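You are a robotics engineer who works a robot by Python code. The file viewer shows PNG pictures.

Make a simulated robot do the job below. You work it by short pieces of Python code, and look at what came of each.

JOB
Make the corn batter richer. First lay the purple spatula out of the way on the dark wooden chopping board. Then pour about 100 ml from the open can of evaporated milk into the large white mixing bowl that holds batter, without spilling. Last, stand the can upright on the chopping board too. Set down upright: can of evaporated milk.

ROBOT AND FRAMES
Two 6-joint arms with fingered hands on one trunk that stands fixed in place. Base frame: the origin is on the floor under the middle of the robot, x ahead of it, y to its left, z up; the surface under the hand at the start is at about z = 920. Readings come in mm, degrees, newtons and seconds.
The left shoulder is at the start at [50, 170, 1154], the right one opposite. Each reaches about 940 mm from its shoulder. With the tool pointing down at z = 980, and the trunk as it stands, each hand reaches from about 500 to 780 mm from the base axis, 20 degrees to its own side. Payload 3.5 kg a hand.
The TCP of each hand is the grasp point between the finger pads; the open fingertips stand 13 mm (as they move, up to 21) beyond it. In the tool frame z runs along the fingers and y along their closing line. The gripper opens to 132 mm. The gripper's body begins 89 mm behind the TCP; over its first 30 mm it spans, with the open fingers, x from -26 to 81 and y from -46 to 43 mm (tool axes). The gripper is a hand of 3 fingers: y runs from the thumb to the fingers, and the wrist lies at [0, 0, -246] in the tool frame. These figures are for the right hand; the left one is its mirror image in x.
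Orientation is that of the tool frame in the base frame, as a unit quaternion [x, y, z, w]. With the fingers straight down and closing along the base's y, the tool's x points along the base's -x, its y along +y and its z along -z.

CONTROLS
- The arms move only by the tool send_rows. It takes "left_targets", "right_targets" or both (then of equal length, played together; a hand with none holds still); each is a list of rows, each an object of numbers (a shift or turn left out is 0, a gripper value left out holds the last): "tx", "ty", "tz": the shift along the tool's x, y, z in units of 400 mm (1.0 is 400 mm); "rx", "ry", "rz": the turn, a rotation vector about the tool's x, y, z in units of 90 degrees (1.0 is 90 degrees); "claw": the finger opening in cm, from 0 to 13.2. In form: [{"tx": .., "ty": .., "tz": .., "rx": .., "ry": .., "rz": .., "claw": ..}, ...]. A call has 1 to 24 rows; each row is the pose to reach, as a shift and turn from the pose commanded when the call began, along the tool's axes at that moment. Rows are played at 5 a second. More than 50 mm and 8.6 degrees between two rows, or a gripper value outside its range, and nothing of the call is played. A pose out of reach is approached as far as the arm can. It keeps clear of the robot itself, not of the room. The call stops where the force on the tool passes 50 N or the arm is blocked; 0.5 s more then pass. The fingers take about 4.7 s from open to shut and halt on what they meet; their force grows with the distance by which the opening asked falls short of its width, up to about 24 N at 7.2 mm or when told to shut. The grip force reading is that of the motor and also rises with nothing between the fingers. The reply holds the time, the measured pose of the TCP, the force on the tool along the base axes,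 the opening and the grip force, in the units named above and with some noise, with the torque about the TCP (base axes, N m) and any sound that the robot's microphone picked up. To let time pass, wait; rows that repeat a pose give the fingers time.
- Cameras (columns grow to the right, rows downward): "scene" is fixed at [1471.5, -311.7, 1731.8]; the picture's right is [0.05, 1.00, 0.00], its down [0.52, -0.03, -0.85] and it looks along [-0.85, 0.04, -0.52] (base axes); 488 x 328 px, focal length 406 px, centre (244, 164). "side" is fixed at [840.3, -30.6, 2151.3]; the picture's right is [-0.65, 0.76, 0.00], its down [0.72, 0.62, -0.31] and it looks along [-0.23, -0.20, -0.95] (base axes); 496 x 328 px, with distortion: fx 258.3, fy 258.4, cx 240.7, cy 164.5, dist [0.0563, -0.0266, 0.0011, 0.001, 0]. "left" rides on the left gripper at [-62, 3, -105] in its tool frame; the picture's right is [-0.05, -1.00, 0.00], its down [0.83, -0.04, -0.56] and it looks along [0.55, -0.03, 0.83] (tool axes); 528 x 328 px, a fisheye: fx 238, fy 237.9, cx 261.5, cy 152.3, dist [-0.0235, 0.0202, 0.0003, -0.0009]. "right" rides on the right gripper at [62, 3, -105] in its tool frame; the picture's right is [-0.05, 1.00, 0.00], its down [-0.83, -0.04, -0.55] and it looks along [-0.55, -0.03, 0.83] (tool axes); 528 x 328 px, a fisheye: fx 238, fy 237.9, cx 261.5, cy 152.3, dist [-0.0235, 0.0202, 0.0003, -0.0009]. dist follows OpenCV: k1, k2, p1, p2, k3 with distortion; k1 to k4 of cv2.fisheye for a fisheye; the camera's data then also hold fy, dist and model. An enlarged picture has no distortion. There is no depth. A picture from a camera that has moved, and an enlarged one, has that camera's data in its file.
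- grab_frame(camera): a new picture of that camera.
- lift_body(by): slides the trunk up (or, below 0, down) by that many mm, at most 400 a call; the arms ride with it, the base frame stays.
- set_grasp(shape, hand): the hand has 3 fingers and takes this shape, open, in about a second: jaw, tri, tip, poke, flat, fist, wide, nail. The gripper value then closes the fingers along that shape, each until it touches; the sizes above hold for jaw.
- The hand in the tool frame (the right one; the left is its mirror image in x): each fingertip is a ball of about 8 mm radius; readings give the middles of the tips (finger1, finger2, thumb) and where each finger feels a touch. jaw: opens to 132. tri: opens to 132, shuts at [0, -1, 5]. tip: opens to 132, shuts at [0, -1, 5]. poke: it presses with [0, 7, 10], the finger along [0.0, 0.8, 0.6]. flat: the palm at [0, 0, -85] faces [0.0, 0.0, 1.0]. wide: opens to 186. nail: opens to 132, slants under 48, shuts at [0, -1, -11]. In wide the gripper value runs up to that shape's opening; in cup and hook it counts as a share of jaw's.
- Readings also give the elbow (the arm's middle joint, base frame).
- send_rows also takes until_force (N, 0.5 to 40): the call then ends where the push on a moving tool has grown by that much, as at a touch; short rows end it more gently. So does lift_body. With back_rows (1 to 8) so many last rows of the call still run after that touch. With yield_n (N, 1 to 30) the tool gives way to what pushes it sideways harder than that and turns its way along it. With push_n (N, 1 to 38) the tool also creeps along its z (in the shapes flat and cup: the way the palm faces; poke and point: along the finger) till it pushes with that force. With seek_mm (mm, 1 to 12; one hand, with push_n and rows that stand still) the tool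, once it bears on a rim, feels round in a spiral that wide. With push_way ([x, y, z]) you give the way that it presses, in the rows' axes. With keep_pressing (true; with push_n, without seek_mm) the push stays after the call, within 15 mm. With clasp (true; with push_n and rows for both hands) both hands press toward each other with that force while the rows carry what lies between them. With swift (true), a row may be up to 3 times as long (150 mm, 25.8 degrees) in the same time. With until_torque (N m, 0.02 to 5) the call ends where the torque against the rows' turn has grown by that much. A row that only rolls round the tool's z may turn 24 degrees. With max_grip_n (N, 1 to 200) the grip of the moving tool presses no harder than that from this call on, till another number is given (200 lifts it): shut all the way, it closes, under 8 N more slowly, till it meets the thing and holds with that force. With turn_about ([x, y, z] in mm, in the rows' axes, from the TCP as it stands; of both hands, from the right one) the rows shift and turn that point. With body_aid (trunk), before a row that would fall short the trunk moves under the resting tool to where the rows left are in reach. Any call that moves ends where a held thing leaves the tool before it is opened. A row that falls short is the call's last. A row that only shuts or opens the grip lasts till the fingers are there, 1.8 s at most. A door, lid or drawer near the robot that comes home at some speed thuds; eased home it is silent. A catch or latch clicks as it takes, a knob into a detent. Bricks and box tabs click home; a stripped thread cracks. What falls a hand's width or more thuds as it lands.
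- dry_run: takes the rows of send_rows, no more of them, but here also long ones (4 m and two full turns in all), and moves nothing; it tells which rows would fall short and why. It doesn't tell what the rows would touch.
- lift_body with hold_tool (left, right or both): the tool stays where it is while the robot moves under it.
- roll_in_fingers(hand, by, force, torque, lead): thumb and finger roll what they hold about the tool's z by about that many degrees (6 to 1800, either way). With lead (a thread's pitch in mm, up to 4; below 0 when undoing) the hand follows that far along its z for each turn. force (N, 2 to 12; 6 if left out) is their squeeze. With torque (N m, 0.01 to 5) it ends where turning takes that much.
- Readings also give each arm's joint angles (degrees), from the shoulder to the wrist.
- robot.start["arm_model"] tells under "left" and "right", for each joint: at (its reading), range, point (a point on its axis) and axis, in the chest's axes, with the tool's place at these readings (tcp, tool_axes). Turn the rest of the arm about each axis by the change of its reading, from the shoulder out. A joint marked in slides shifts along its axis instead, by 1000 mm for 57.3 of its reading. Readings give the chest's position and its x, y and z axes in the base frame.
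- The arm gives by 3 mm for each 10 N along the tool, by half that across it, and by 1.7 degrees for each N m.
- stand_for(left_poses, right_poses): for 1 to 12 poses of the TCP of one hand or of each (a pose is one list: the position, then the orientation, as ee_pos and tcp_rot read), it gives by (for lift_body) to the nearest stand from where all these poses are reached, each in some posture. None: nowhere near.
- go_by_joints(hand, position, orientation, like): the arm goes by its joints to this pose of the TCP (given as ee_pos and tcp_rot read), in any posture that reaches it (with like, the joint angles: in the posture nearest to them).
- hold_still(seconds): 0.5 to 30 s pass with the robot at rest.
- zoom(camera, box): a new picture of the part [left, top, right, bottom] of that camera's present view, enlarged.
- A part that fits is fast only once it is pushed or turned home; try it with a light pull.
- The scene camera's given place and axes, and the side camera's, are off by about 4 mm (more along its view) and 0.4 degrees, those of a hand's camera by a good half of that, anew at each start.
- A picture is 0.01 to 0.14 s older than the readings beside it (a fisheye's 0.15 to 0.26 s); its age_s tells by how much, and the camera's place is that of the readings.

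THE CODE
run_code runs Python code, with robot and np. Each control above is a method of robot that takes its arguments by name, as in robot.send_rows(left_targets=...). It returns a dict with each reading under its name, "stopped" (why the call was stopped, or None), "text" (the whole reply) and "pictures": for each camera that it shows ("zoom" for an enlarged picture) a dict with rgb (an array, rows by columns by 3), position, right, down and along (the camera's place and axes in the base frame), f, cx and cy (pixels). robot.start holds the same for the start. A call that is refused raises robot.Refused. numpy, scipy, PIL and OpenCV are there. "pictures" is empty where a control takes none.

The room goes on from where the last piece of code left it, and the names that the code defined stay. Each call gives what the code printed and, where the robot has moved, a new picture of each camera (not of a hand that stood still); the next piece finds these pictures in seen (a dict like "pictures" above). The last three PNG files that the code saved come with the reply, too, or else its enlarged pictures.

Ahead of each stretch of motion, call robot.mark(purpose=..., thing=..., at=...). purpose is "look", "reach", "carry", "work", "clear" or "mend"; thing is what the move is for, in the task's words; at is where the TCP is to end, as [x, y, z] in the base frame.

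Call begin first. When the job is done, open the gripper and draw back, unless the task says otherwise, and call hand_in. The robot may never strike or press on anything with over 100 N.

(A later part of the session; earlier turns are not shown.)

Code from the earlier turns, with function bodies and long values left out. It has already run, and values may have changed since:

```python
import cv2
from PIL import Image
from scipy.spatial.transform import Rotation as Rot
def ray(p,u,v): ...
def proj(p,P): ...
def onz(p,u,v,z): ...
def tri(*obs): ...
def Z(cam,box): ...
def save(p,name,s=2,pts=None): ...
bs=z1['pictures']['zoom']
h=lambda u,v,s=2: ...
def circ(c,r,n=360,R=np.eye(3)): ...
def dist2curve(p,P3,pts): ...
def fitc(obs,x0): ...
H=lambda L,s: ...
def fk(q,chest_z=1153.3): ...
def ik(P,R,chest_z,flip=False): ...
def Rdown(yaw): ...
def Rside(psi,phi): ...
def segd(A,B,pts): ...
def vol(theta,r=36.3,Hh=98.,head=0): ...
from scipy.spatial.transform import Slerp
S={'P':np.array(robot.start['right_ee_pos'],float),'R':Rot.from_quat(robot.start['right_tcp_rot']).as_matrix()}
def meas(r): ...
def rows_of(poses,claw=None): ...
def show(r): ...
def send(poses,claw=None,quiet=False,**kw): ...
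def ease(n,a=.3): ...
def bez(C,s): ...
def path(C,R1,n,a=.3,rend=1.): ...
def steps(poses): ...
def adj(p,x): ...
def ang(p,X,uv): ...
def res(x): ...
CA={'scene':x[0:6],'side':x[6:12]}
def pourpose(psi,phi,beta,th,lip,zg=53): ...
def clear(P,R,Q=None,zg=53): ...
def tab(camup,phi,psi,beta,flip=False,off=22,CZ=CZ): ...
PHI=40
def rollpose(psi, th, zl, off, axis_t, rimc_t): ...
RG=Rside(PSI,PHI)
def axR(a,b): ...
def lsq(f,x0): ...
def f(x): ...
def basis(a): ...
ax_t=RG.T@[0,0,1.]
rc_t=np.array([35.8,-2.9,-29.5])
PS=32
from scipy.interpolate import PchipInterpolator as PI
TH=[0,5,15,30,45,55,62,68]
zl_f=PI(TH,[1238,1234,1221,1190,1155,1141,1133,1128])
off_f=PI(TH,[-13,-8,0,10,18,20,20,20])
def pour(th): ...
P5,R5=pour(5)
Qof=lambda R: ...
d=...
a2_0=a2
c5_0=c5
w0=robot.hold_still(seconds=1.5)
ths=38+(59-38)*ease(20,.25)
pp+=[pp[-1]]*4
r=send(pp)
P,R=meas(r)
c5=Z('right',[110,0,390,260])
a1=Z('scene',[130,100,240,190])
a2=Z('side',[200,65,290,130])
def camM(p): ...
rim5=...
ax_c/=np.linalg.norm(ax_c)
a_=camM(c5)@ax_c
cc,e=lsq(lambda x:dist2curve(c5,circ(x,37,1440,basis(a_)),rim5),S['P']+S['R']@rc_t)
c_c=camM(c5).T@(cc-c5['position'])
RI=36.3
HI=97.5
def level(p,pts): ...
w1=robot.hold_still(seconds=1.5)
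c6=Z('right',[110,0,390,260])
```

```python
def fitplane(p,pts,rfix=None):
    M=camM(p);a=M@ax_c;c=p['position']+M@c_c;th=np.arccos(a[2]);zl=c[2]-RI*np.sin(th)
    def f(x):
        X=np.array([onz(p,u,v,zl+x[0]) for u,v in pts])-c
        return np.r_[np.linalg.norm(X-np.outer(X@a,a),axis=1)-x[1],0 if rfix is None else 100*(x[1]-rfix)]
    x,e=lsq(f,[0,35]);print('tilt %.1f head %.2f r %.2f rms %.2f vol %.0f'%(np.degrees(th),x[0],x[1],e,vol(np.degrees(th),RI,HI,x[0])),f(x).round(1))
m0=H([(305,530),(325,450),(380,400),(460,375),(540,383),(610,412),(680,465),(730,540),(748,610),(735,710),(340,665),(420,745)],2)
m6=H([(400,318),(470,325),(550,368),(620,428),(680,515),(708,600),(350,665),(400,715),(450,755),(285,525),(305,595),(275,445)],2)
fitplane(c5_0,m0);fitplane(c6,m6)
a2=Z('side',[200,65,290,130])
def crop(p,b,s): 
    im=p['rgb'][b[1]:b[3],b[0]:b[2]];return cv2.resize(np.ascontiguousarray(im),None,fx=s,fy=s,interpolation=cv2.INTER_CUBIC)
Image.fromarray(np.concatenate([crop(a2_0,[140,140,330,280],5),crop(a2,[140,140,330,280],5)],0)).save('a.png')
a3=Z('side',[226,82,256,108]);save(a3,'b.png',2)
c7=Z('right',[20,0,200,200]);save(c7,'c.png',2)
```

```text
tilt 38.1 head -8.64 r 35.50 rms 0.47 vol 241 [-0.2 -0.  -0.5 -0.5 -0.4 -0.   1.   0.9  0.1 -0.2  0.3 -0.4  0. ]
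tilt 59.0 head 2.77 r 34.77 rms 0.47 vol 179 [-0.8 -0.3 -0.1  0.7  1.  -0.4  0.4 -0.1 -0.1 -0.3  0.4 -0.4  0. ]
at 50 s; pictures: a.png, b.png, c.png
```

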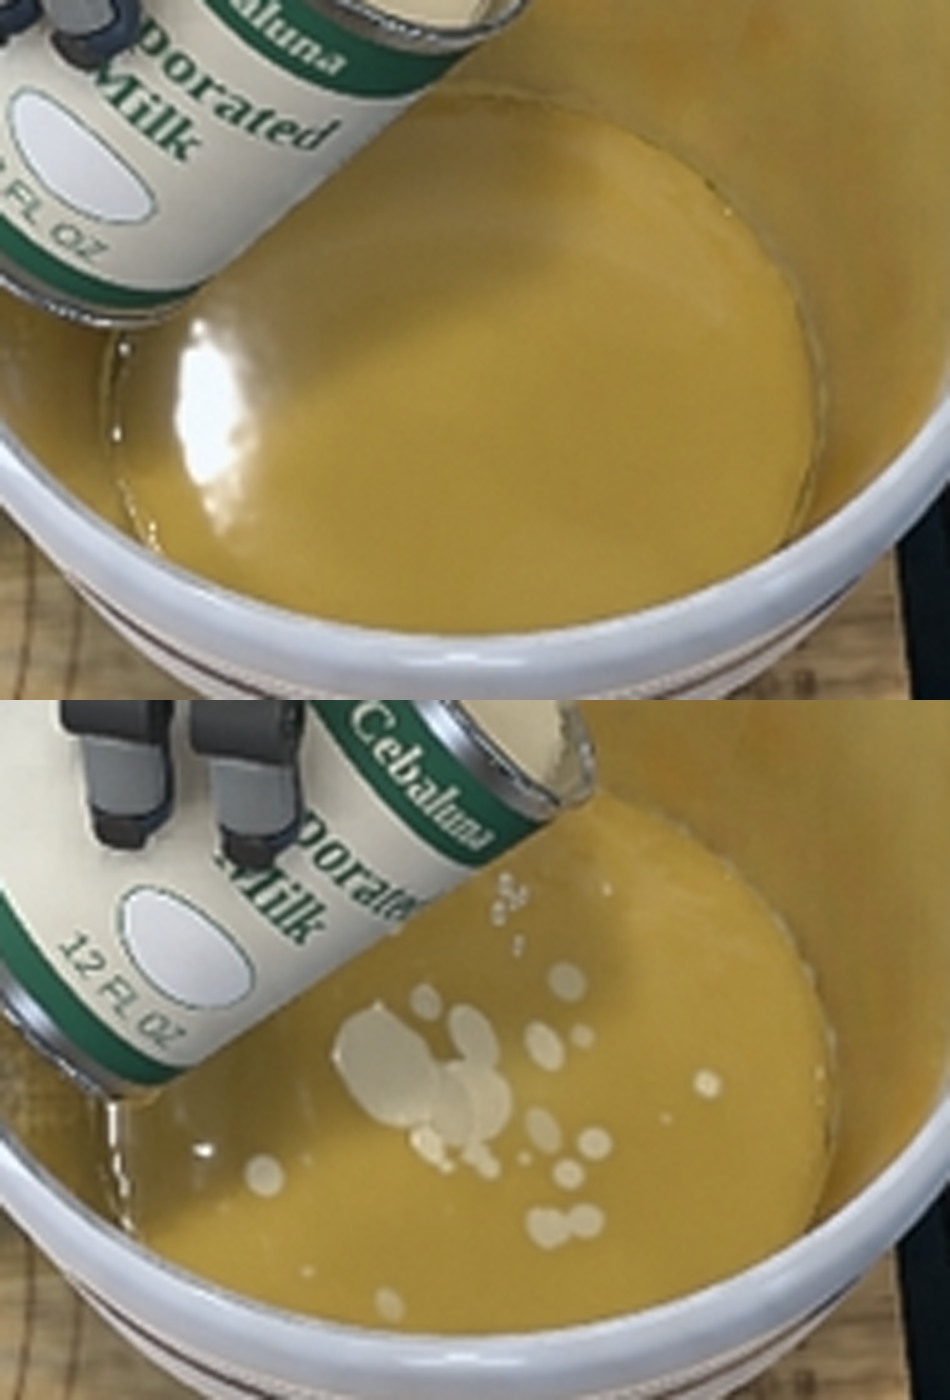

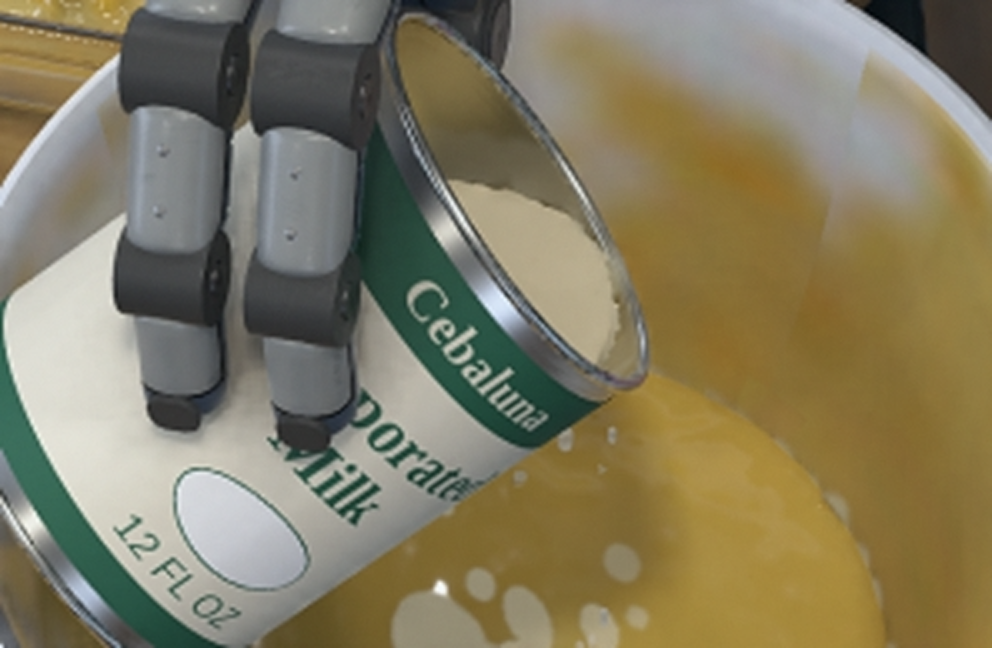

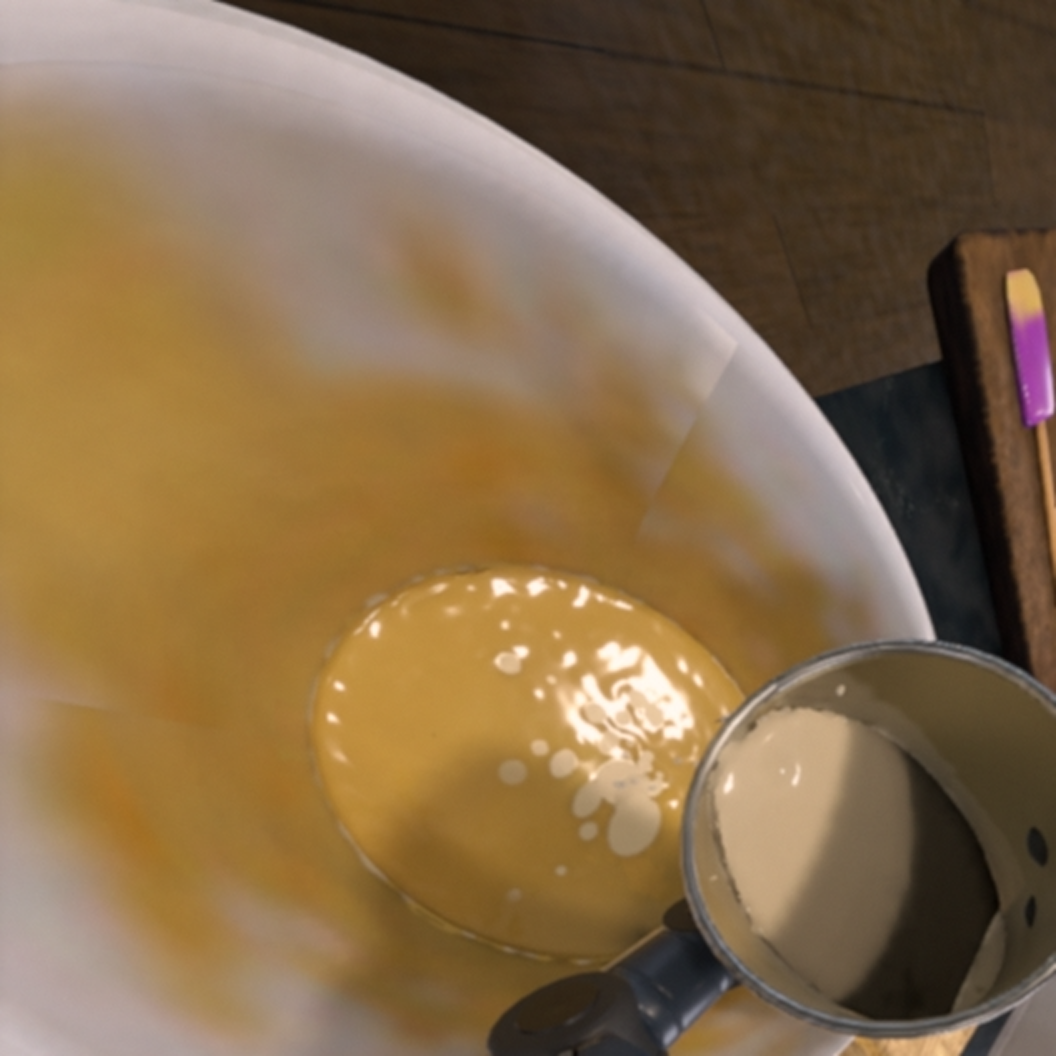

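```python
bs2=Z('scene',[130,115,240,200])
def enh(im):
    im=im.astype(float);lo,hi=np.percentile(im,3,axis=(0,1)),np.percentile(im,75,axis=(0,1));return np.clip((im-lo)/(hi-lo)*220,0,255).astype(np.uint8)
Image.fromarray(np.concatenate([crop(bs,[170,160,310,205],8),crop(bs2,[170,160,310,205],8)],0)).save('a.png')
cv=lambda L,dy=0:[(140+(u+.5)/5-.5,140+(v-dy+.5)/5-.5) for u,v in L]
sb=cv([(480,90),(570,103),(650,137),(710,183),(770,255),(808,340),(818,410),(808,490),(785,540),(118,350),(113,430),(128,500),(150,548)])
sa=cv([(620,797),(690,836),(740,878),(785,930),(815,1000),(830,1070),(830,1140),(805,1225),(110,1110),(115,1180),(128,1228)],700)
hb=H([(5,475),(60,432),(120,411),(180,404),(240,409),(255,806),(300,794),(345,769)],2)
ha=H([(312,720),(330,650),(380,603),(450,571),(520,564),(600,583),(680,628),(740,692),(325,795),(365,865),(420,910),(490,943),(570,958)],2)
for nm,sp,pts,hc,hpts in(('before',a2_0,sb,c5_0,hb),('after',a2,sa,c7,ha)):
    print(nm,'side only',lsq(lambda x:dist2curve(adj(sp,CA['side']),circ([338.5+x[2]*.7,-457.5-x[2]*.7,x[0]],x[1],1440),pts),[1005,72,0]))
    print(nm,'both',lsq(lambda x:np.r_[dist2curve(adj(sp,CA['side']),circ(x[:3],x[3],1440),pts),dist2curve(hc,circ(x[:3],x[3],1440),hpts)],[338,-457,1005,72]))
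```

```text
before side only (array([1006.04,   70.26,    0.8 ]), np.float64(0.40576474825113346))
before both (array([ 339.39, -456.58, 1007.09,   69.92]), np.float64(0.9748705227827797))
after side only (array([1010.18,   72.51,    0.12]), np.float64(0.6657429285517819))
after both (array([ 336.88, -458.09, 1007.51,   73.88]), np.float64(1.414088899143359))
at 52 s; pictures: a.png
```

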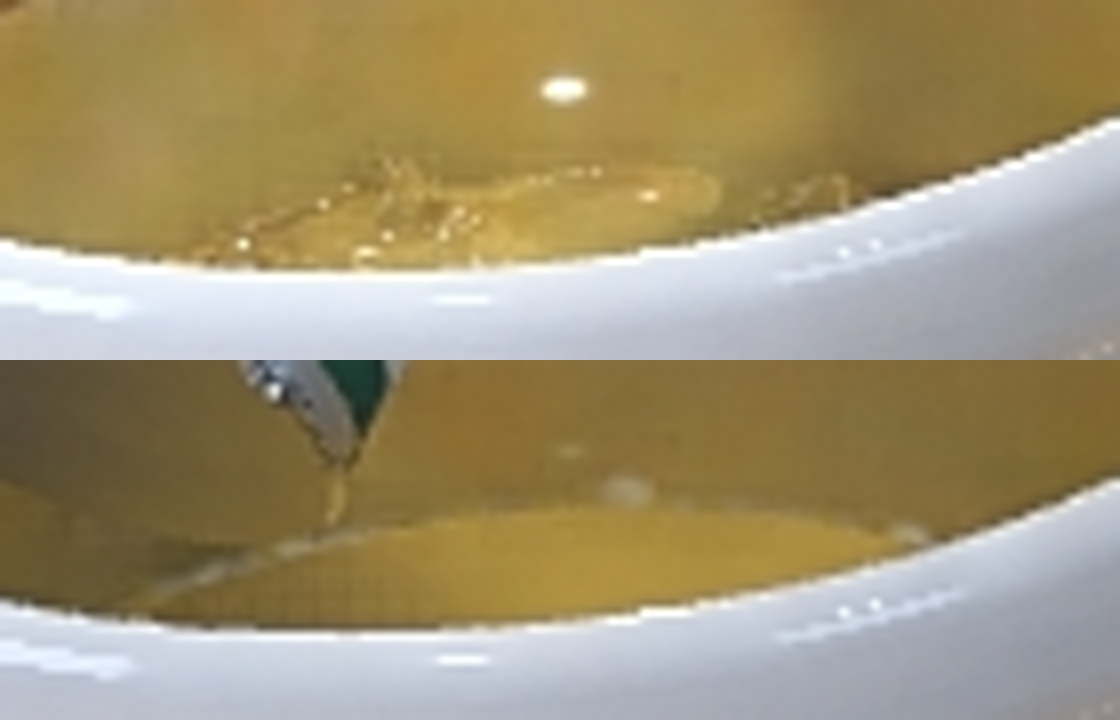

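```python
robot.mark(purpose='work',thing='can of evaporated milk',at=P5.tolist())
pp=[pour(t) for t in 59+5.2*ease(5,.4)];pp+=[pp[-1]]*8
r=send(pp)
P,R=meas(r);print('tilt',np.degrees(np.arccos((R@ax_t)[2])))
c8=Z('right',[110,0,390,260])
Pup=P5+np.array([0,0,2.]);Rup=Rside(PS,PHI)
def pour0(t):
    if t>=5: return pour(t)
    u=1-t/5;return P5+(Pup-P5)*u,Slerp([0,1],Rot.from_matrix([R5,Rup]))(min(1,u)).as_matrix()
pp=[pour0(64.2*(1-u)) for u in ease(15,.25)];print(steps(pp))
r=send(pp+[pp[-1]]*5)
save(c8,'a.png',2)
c9=Z('right',[130,0,390,260]);save(c9,'b.png',2)
a2=Z('side',[200,60,290,130]);save(a2,'c.png',3)
```

```text
{'stopped': None, 't': 55.4, 'ee_pos': [372.3, -474.8, 1147.0], 'tcp_rot': [0.455, 0.784, 0.374, 0.199], 'ft_force': [0.6, -0.4, -1.5], 'mean force': [0.11, 0.0, -2.17], 'torque': [0.01, 0.01, -0.03], 'finger_gap': 65.7, 'finger_force': 20.1, 'shape': 'jaw', 'fingertips': [[12.0, 38.4, 5.0], [-12.4, 39.2, 4.2], [-0.2, -44.8, 4.4]], 'touch': [[11.4, 33.0, 4.1], [-10.9, 34.3, 6.0], [-0.8, -38.9, 3.0]], 'joint angles': [68.1, 100.9, 0.0, 1.3, 51.2, -104.6, -85.8], 'elbow': [175.7, -484.1, 1287.0], "right joints allow a turn about the tool's z of": [250.0, -80.0], 'chest position': [-0.7, -0.8, 1222.1]}
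tilt 64.27937586011855
(np.float64(8.8), np.float64(8.1))
{'stopped': None, 't': 59.5, 'ee_pos': [366.5, -500.9, 1192.2], 'tcp_rot': [0.87, 0.249, 0.408, -0.117], 'ft_force': [0.2, -0.2, -1.9], 'mean force': [-0.06, 0.11, -1.81], 'torque': [-0.02, 0.0, -0.04], 'finger_gap': 65.7, 'finger_force': 20.3, 'shape': 'jaw', 'fingertips': [[12.0, 38.4, 5.0], [-11.1, 40.6, 4.8], [-0.5, -44.2, 3.9]], 'touch': [[11.3, 32.9, 3.7], [-11.1, 33.8, 6.3], [-1.3, -38.7, 2.7]], 'joint angles': [70.1, 105.8, 0.0, 3.1, 52.7, -109.2, 4.9], 'elbow': [172.5, -508.9, 1326.9], "right joints allow a turn about the tool's z of": [160.0, -170.0], 'chest position': [-0.7, -0.8, 1222.1]}
at 60 s; pictures: scene, right, side, a.png, b.png, c.png
```

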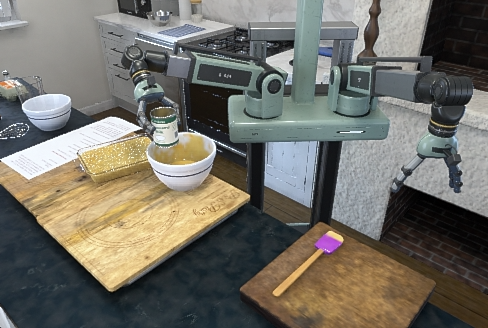

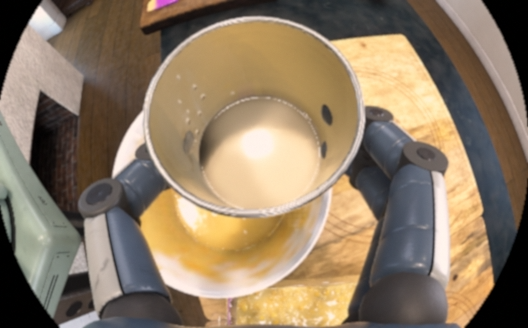

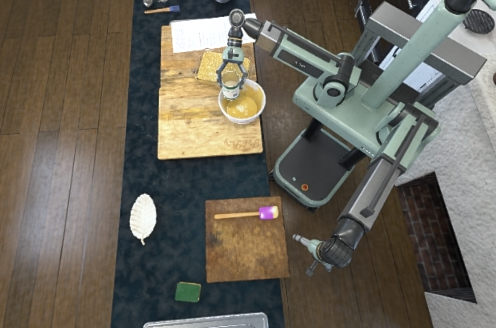

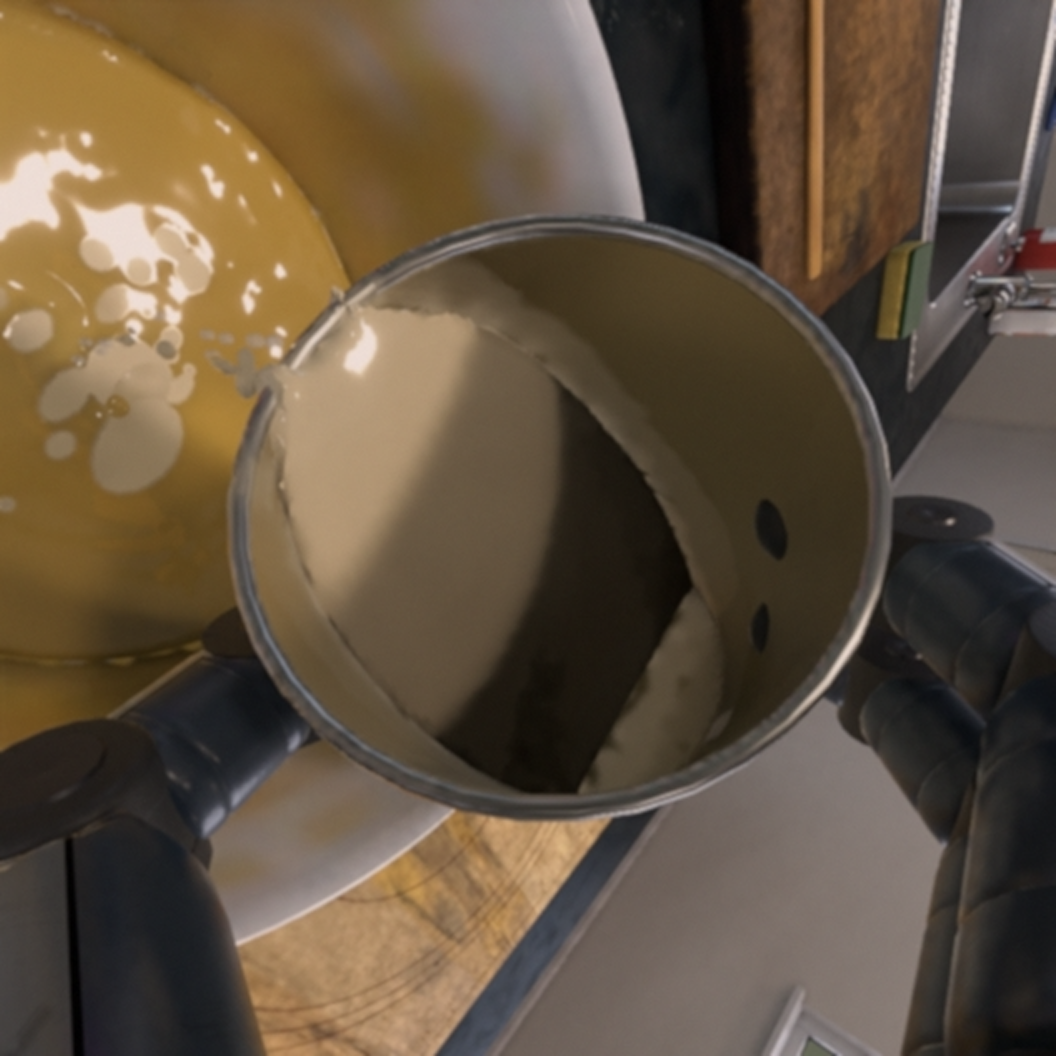

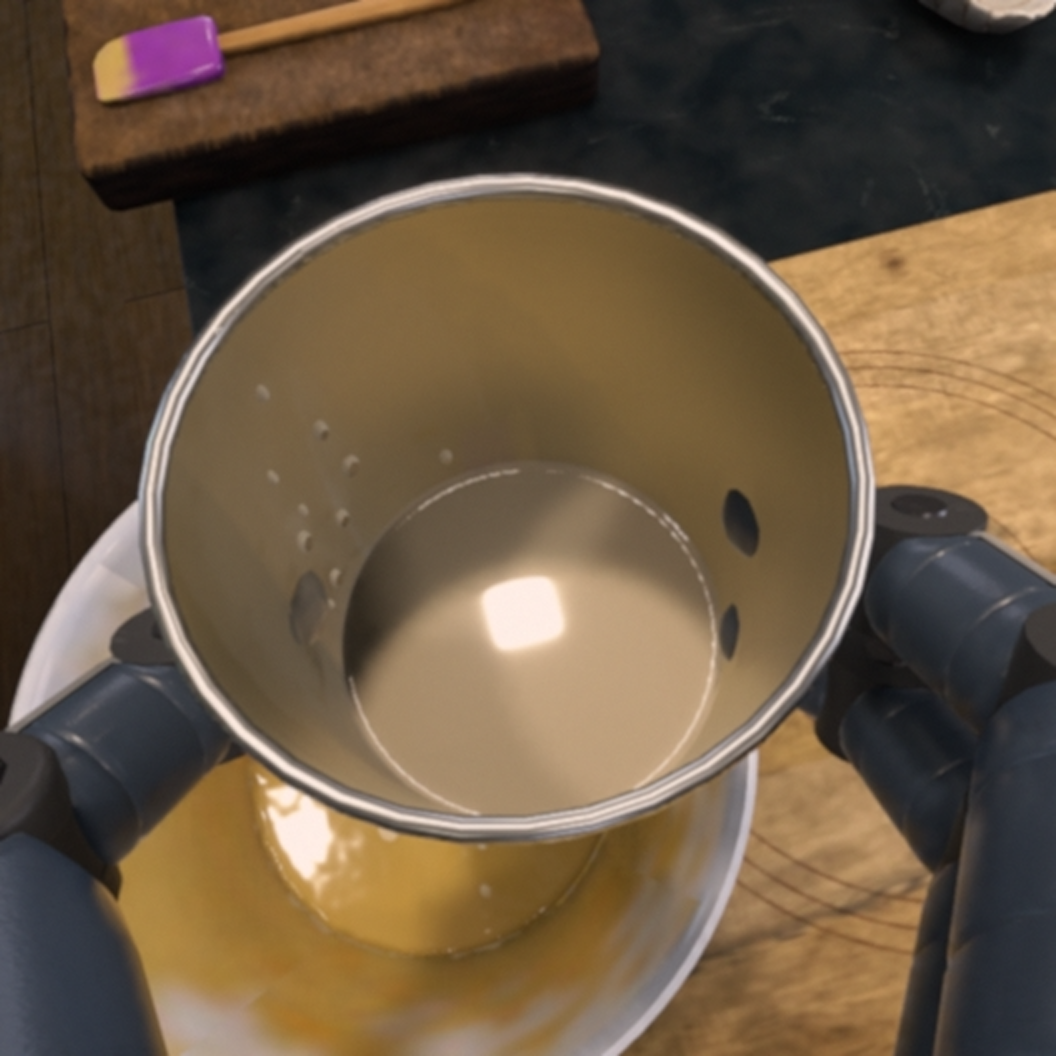

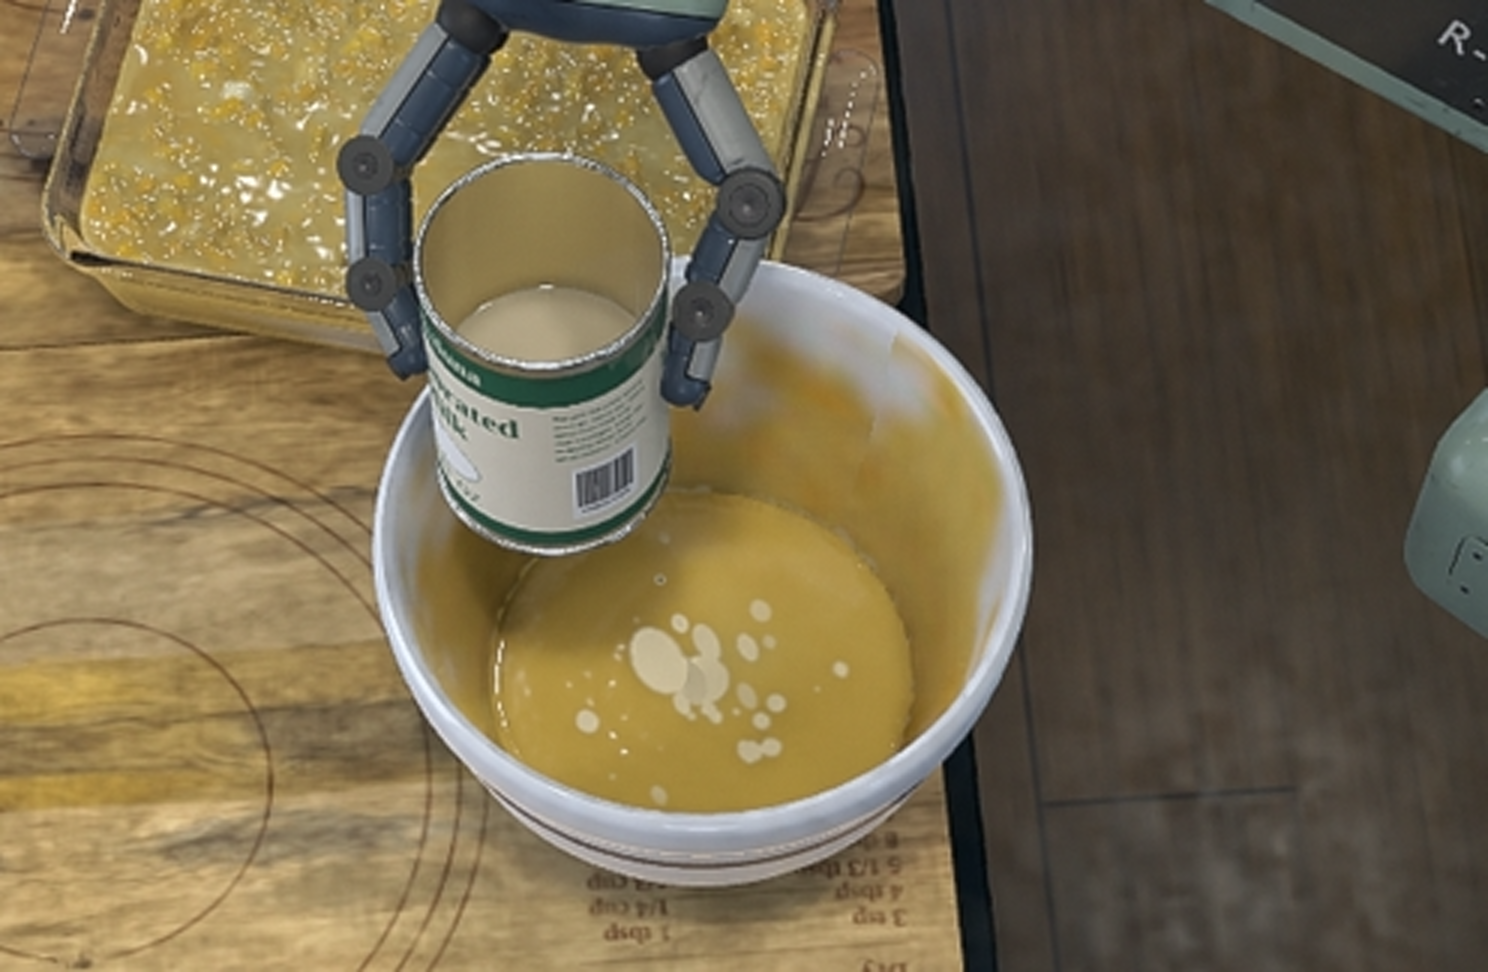

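```python
rim9=H([(151,500),(175,395),(240,299),(330,230),(430,194),(530,184),(630,199),(730,246),(810,324),(853,412),(863,500),(844,605),(789,696),(710,765),(610,812),(480,828),(360,803),(258,742),(193,667),(160,585)],2)
milk9=H([(343,640),(355,580),(390,525),(440,485),(490,467),(540,462),(600,474),(660,508),(700,560),(717,630),(710,690),(680,750),(640,786),(350,690),(378,748),(420,790)],2)
def f(x):
    Q=axR(x[3],x[4]);return np.concatenate([dist2curve(c9,circ(x[:3],37,1440,Q),rim9),dist2curve(c9,circ(x[:3]-Q[:,2]*x[5],36.49,1440,Q),milk9)])
x9,e=lsq(f,[*(S['P']+S['R']@rc_t),0,0,62]);print(x9,e,'poured',(x9[5]-39.46)*np.pi*36.4**2/1000)
rs=H([(419,260),(440,205),(490,168),(550,157),(610,172),(655,215),(668,265),(650,315),(600,355),(540,367),(480,352),(435,312)],3)
ms=H([(458,328),(485,302),(545,286),(600,295),(633,316)],3)
xs,e=lsq(lambda x:np.r_[dist2curve(a2,circ([x[0],x[1],1239],x[2],1440),rs),dist2curve(a2,circ([x[0],x[1],1239-x[3]],x[2]-.8,1440),ms)],[366,-498,37,62]);print(xs,e,'poured',(xs[3]-37.95)*np.pi*36.4**2/1000)
PL=np.array([842,-62,956+54.3]);RL=Rside(12,PHI)
pp=path([[480,-400,1215],[800,-100,1190],PL+[0,0,90],PL+[0,0,14]],RL,24,a=.35)
for P,R in pp[1::2]: print(P.round(),clear(P,R,Qof(R),54))
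print(steps(pp));d=robot.dry_run(right_targets=rows_of(pp));print(d['text'])
```

```text
[ 363.95 -498.67 1239.02    1.3    -1.41   66.73] 0.8142953130017493 poured 113.5179902908408
[ 360.49 -498.84   36.7    61.61] 0.22496409154959887 poured 98.47379593744034
[ 370. -498. 1194.] (array([  70.,  106.,    0.,    3.,   52., -109.,    5.]), 'hand', 73, 'arm', 162, 'can', 42)
[ 389. -481. 1197.] (array([  66.,  107.,    0.,    3.,   52., -106.,    8.]), 'hand', 76, 'arm', 160, 'can', 44)
[ 433. -441. 1199.] (array([  59.,  108.,    0.,    1.,   51., -100.,   15.]), 'hand', 78, 'arm', 157, 'can', 45)
[ 495. -384. 1199.] (array([ 47., 108.,   0.,   1.,  48., -90.,  24.]), 'hand', 102, 'arm', 154, 'can', 53)
[ 562. -321. 1194.] (array([ 34., 108.,   0.,   1.,  42., -79.,  34.]), 'hand', 123, 'arm', 154, 'can', 123)
[ 629. -260. 1183.] (array([ 22., 105.,   0.,   2.,  35., -69.,  44.]), 'hand', 165, 'arm', 158, 'can', 208)
[ 695. -198. 1167.] (array([ 11., 102.,   0.,   4.,  27., -59.,  55.]), 'hand', 224, 'arm', 167, 'can', 295)
[ 760. -138. 1141.] (array([  2.,  98.,   0.,   7.,  19., -52.,  65.]), 'hand', 268, 'arm', 179, 'can', 382)
[ 814.  -88. 1101.] (array([ -3.,  94.,   0.,   9.,  12., -45.,  74.]), 'hand', 313, 'arm', 185, 'can', 456)
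[ 839.  -65. 1054.] (array([ -6.,  89.,   0.,  11.,   8., -40.,  79.]), 'hand', 329, 'arm', 184, 'can', 490)
[ 842.  -62. 1028.] (array([ -6.,  87.,   0.,  11.,   7., -37.,  81.]), 'hand', 328, 'arm', 180, 'can', 494)
[ 842.  -62. 1024.] (array([ -6.,  86.,   0.,  11.,   7., -37.,  81.]), 'hand', 327, 'arm', 180, 'can', 495)
(np.float64(45.8), np.float64(1.3))
every row is in reach
right fingertips at the last pose, as now bent (base frame): [[861.0, -96.0, 1031.0], [847.0, -101.0, 1012.0], [836.0, -18.0, 1022.0]]
at 60 s; pictures: scene, side
```

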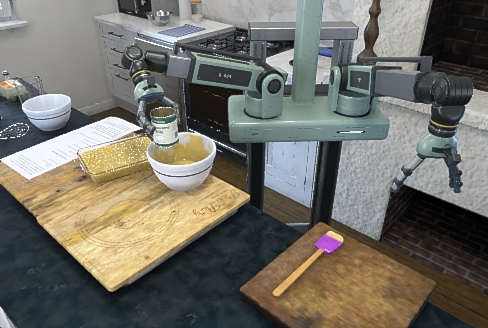

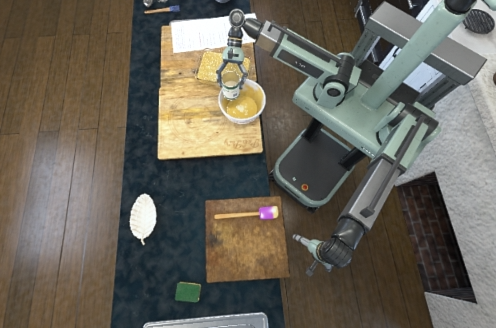

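```python
robot.mark(purpose='carry',thing='can of evaporated milk',at=PL.tolist())
r=send(pp)
if not r['stopped']:
    r=send([(PL+[0,0,dz],RL) for dz in (10,7,4.5,2.5,1,-.5,-2,-3.5,-5,-6.5)],until_force=3)
a1=Z('scene',[270,200,410,320]);save(a1,'a.png',3)
a2=Z('side',[190,185,300,290]);save(a2,'b.png',2)
```

```text
{'stopped': None, 't': 65.3, 'ee_pos': [843.1, -59.1, 1025.1], 'tcp_rot': [0.9, 0.095, 0.422, -0.042], 'ft_force': [0.3, -0.7, -1.3], 'torque': [0.01, -0.02, 0.03], 'finger_gap': 65.7, 'finger_force': 20.4, 'shape': 'jaw', 'fingertips': [[12.0, 38.4, 5.0], [-11.1, 40.6, 4.8], [-0.5, -44.2, 3.9]], 'touch': [[11.2, 32.8, 3.3], [-11.5, 34.2, 5.6], [-1.3, -39.1, 2.2]], 'joint angles': [-6.7, 86.4, 0.0, 11.0, 6.6, -36.5, 81.1], 'elbow': [556.8, -109.1, 1192.3], "right joints allow a turn about the tool's z of": [90.0, -250.0], 'chest position': [0.1, -0.4, 1222.1]}
{'stopped': "stopped in row 8 (right hand): the force on the tool changed by as much as was asked; the commanded pose now lies on the row's line, as far along as the tool got", 't': 67.4, 'ee_pos': [840.6, -62.5, 1011.8], 'tcp_rot': [0.9, 0.096, 0.423, -0.043], 'ft_force': [0.2, -1.2, 0.4], 'torque': [0.01, 0.02, 0.0], 'finger_gap': 65.4, 'finger_force': 20.0, 'shape': 'jaw', 'fingertips': [[12.0, 38.4, 5.0], [-11.1, 40.6, 4.8], [-0.5, -44.2, 3.9]], 'touch': [[11.6, 32.8, 3.5], [-11.2, 33.2, 5.7], [-1.0, -39.0, 1.7]], 'joint angles': [-6.5, 85.1, 0.0, 11.0, 7.1, -35.2, 80.5], 'elbow': [557.4, -110.8, 1177.2], "right joints allow a turn about the tool's z of": [90.0, -250.0], 'chest position': [-0.1, -0.4, 1222.1]}
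at 67 s; pictures: scene, right, side, a.png, b.png
```

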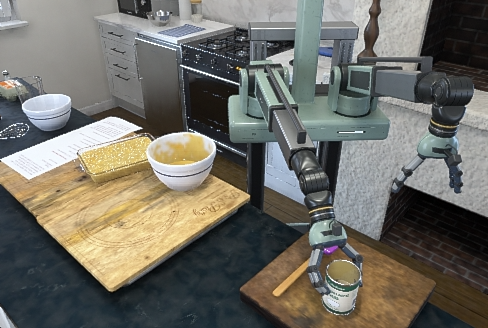

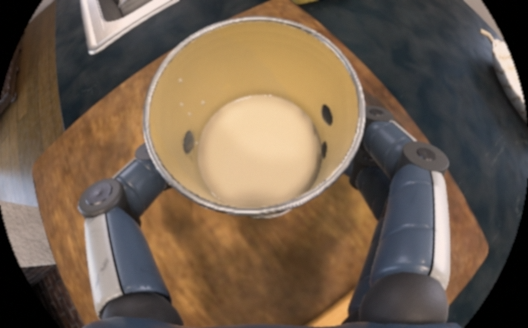

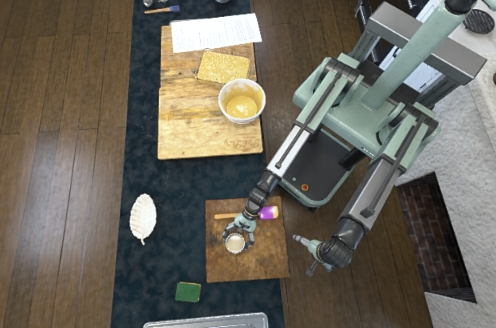

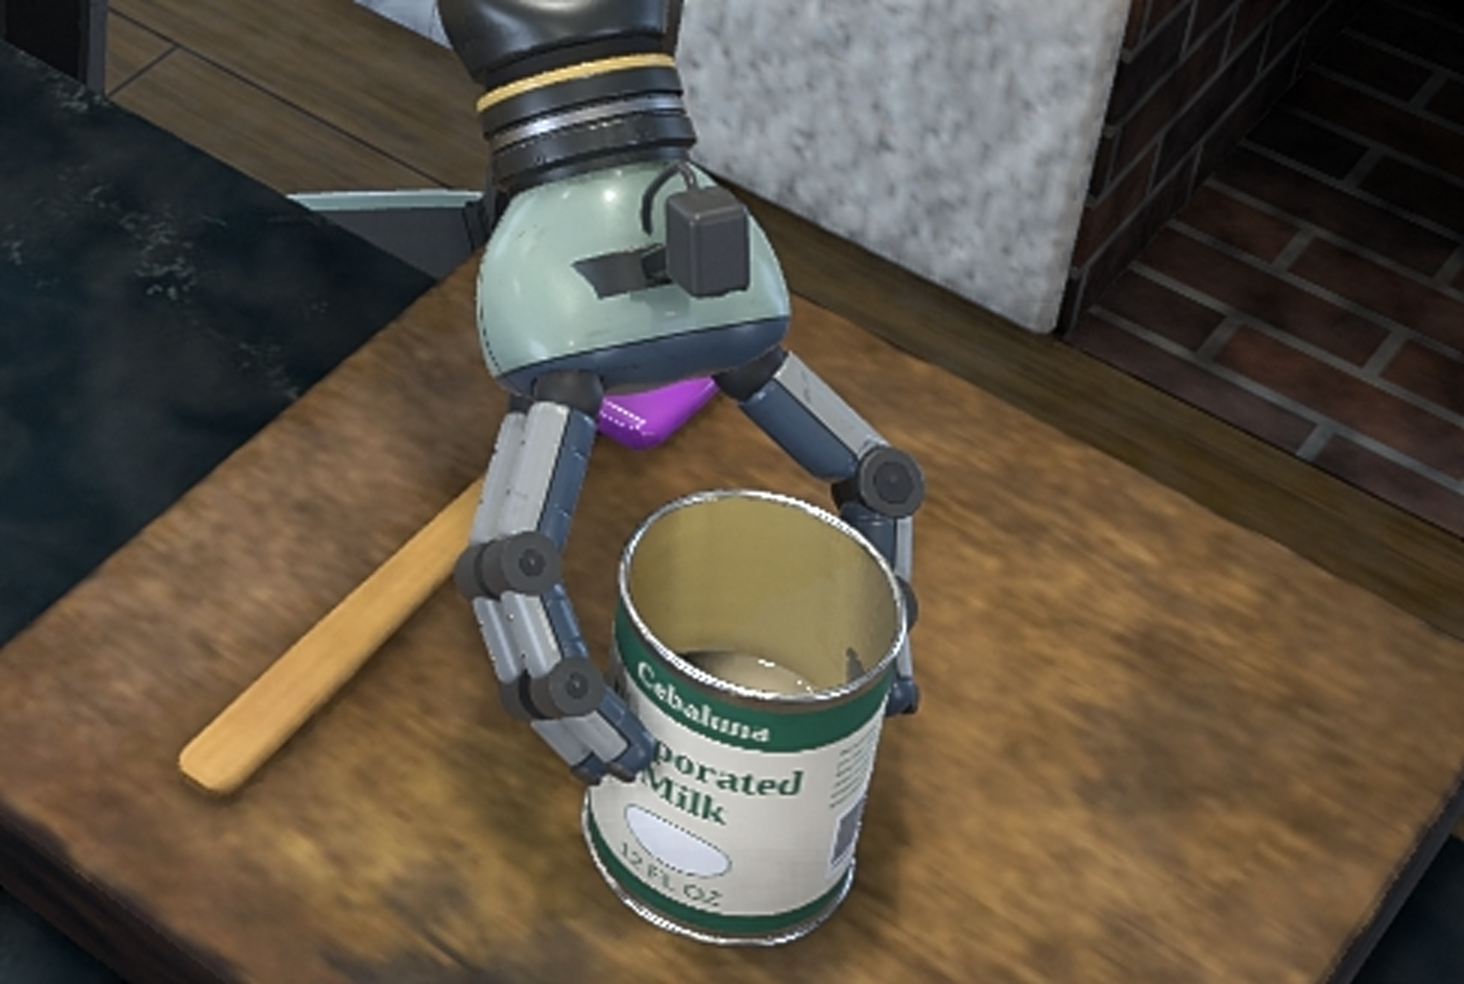

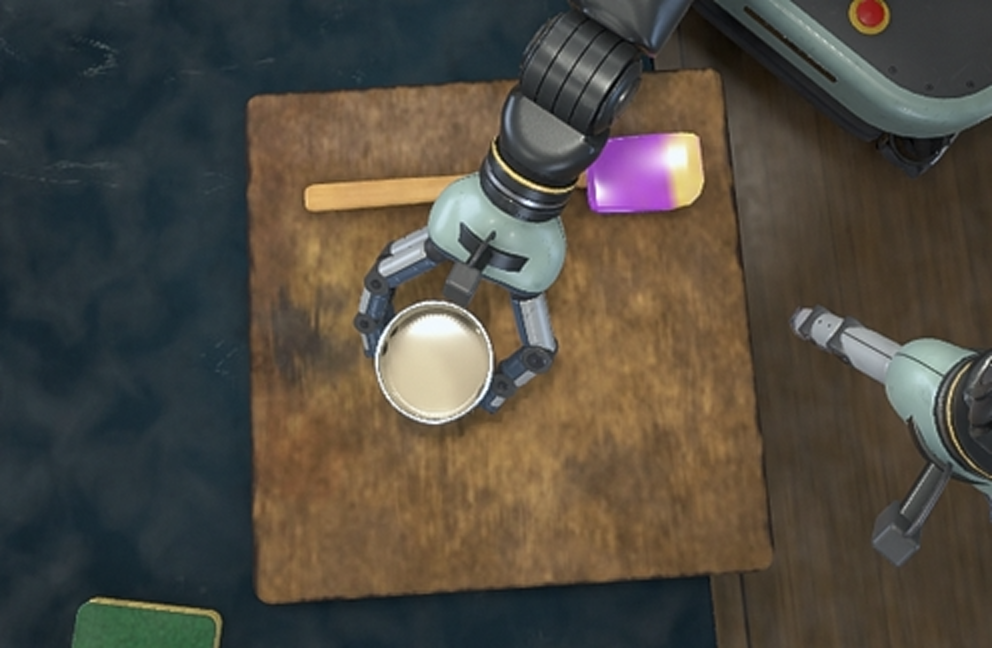

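```python
S['P']=np.array([842,-62,1011.5]);S['R']=RL
END=S['P']-RL[:,2]*130+[0,0,35]
robot.mark(purpose='clear',thing='can of evaporated milk',at=END.tolist())
pp=[(S['P'].copy(),RL)]+path([S['P']-RL[:,2]*90,END],RL,9,a=.45)
r=send(pp,[10.5]+[12.5]*9)
a1=Z('scene',[235,200,445,328]);save(a1,'a.png',2)
a2=Z('side',[145,55,295,170]);save(a2,'b.png',3)
a3=Z('scene',[120,115,260,225]);save(a3,'c.png',2)
```

```text
{'stopped': None, 't': 70.8, 'ee_pos': [744.8, -82.2, 1128.0], 'tcp_rot': [0.9, 0.095, 0.423, -0.042], 'ft_force': [-0.5, -0.5, 0.6], 'torque': [0.02, -0.02, 0.01], 'finger_gap': 124.9, 'finger_force': 0.1, 'shape': 'jaw', 'fingertips': [[11.9, 70.8, 4.5], [-12.6, 71.0, 4.4], [0.2, -72.3, 3.6]], 'joint angles': [-5.5, 97.3, 0.0, 5.4, 6.6, -47.4, 81.2], 'elbow': [458.5, -130.0, 1273.7], "right joints allow a turn about the tool's z of": [90.0, -250.0], 'chest position': [-0.2, -0.4, 1222.1]}
at 71 s; pictures: scene, right, side, a.png, b.png, c.png
```

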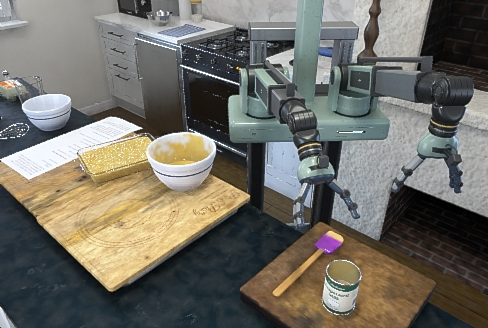

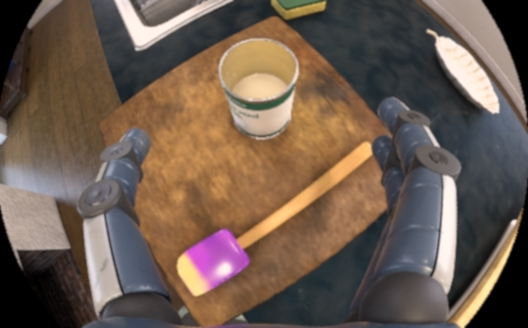

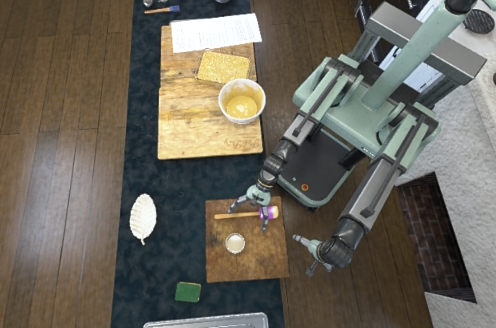

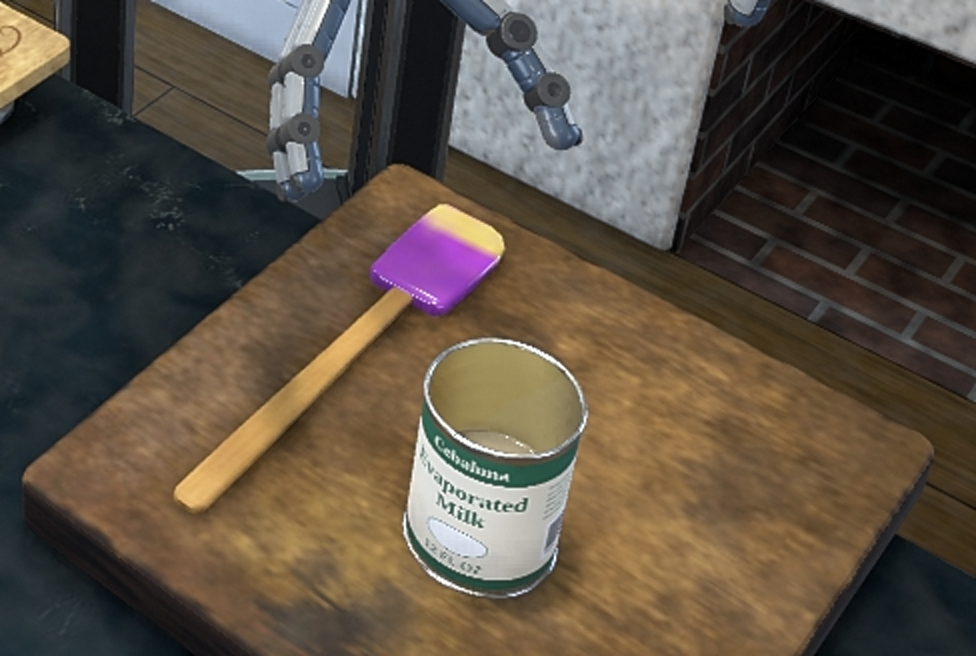

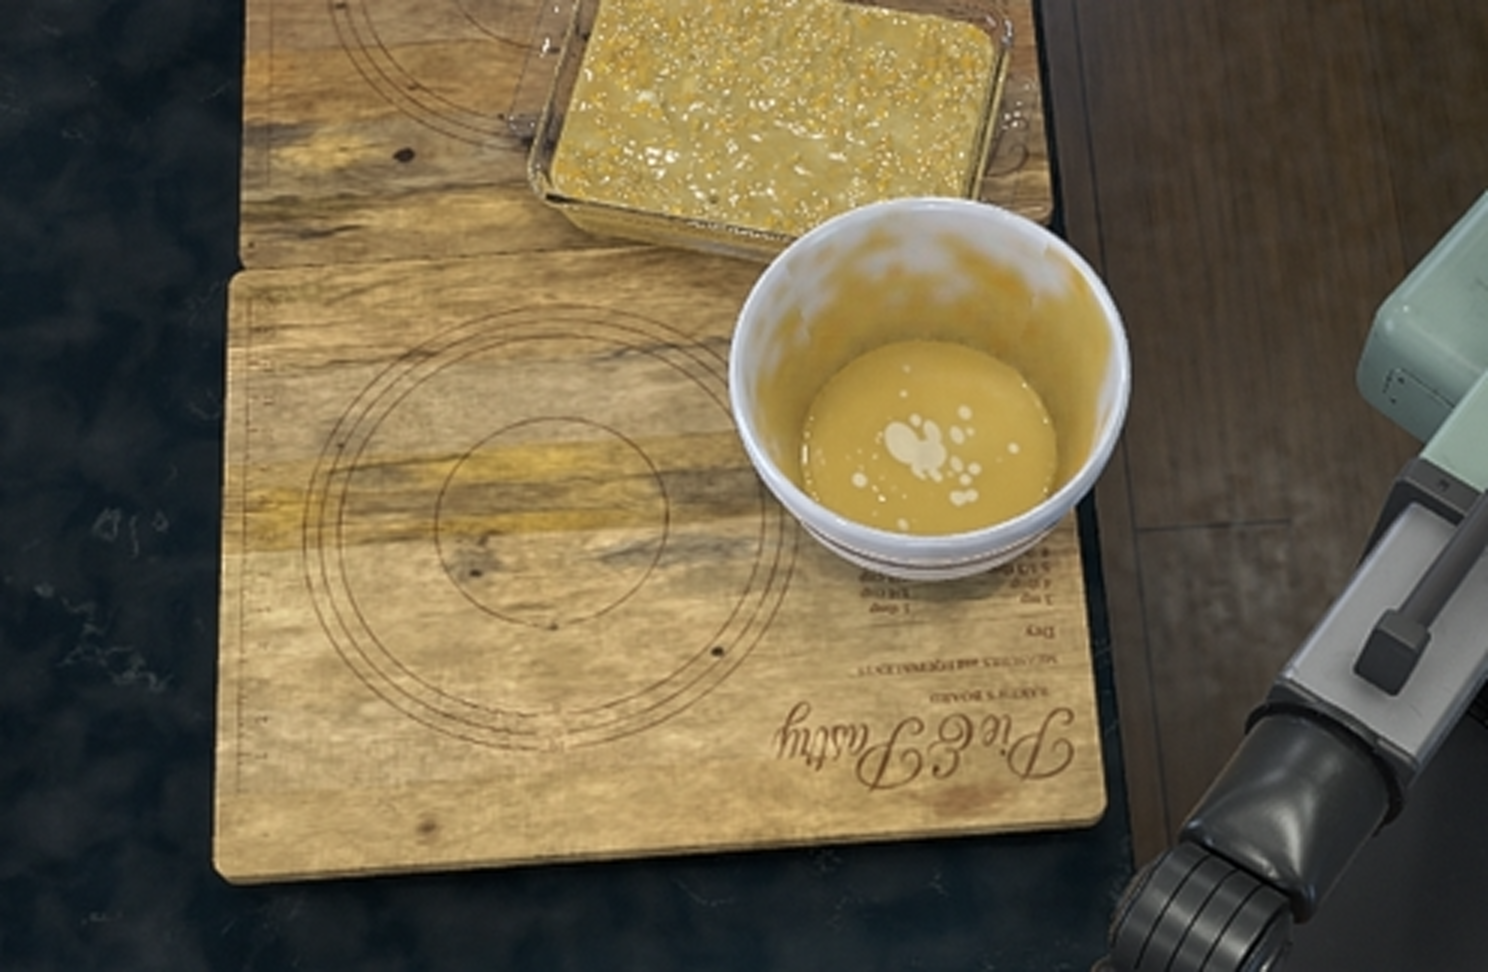

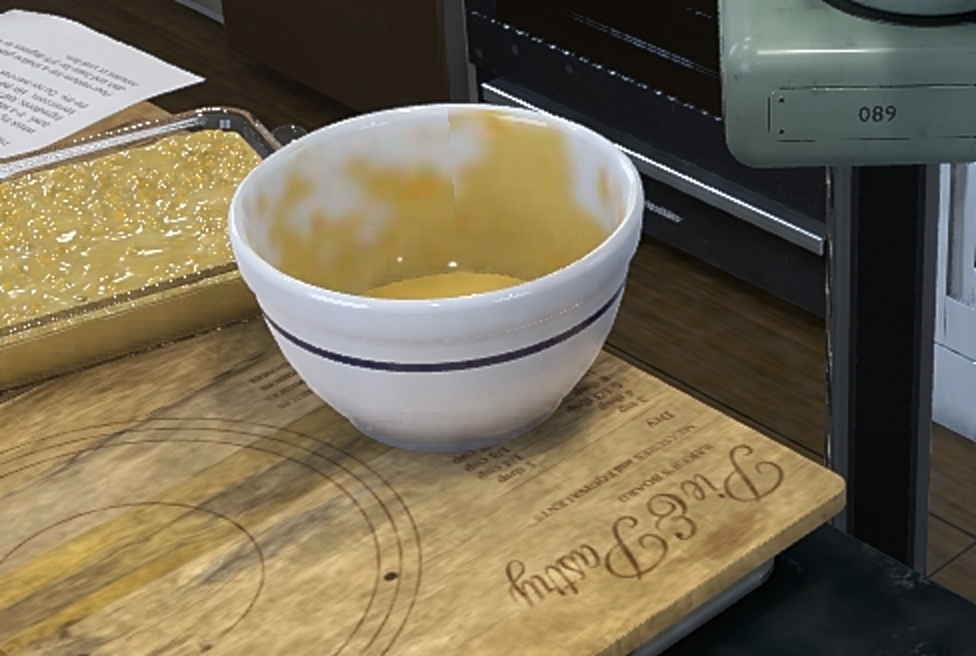

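Request:
hand_in()

```text
Handed in.
```

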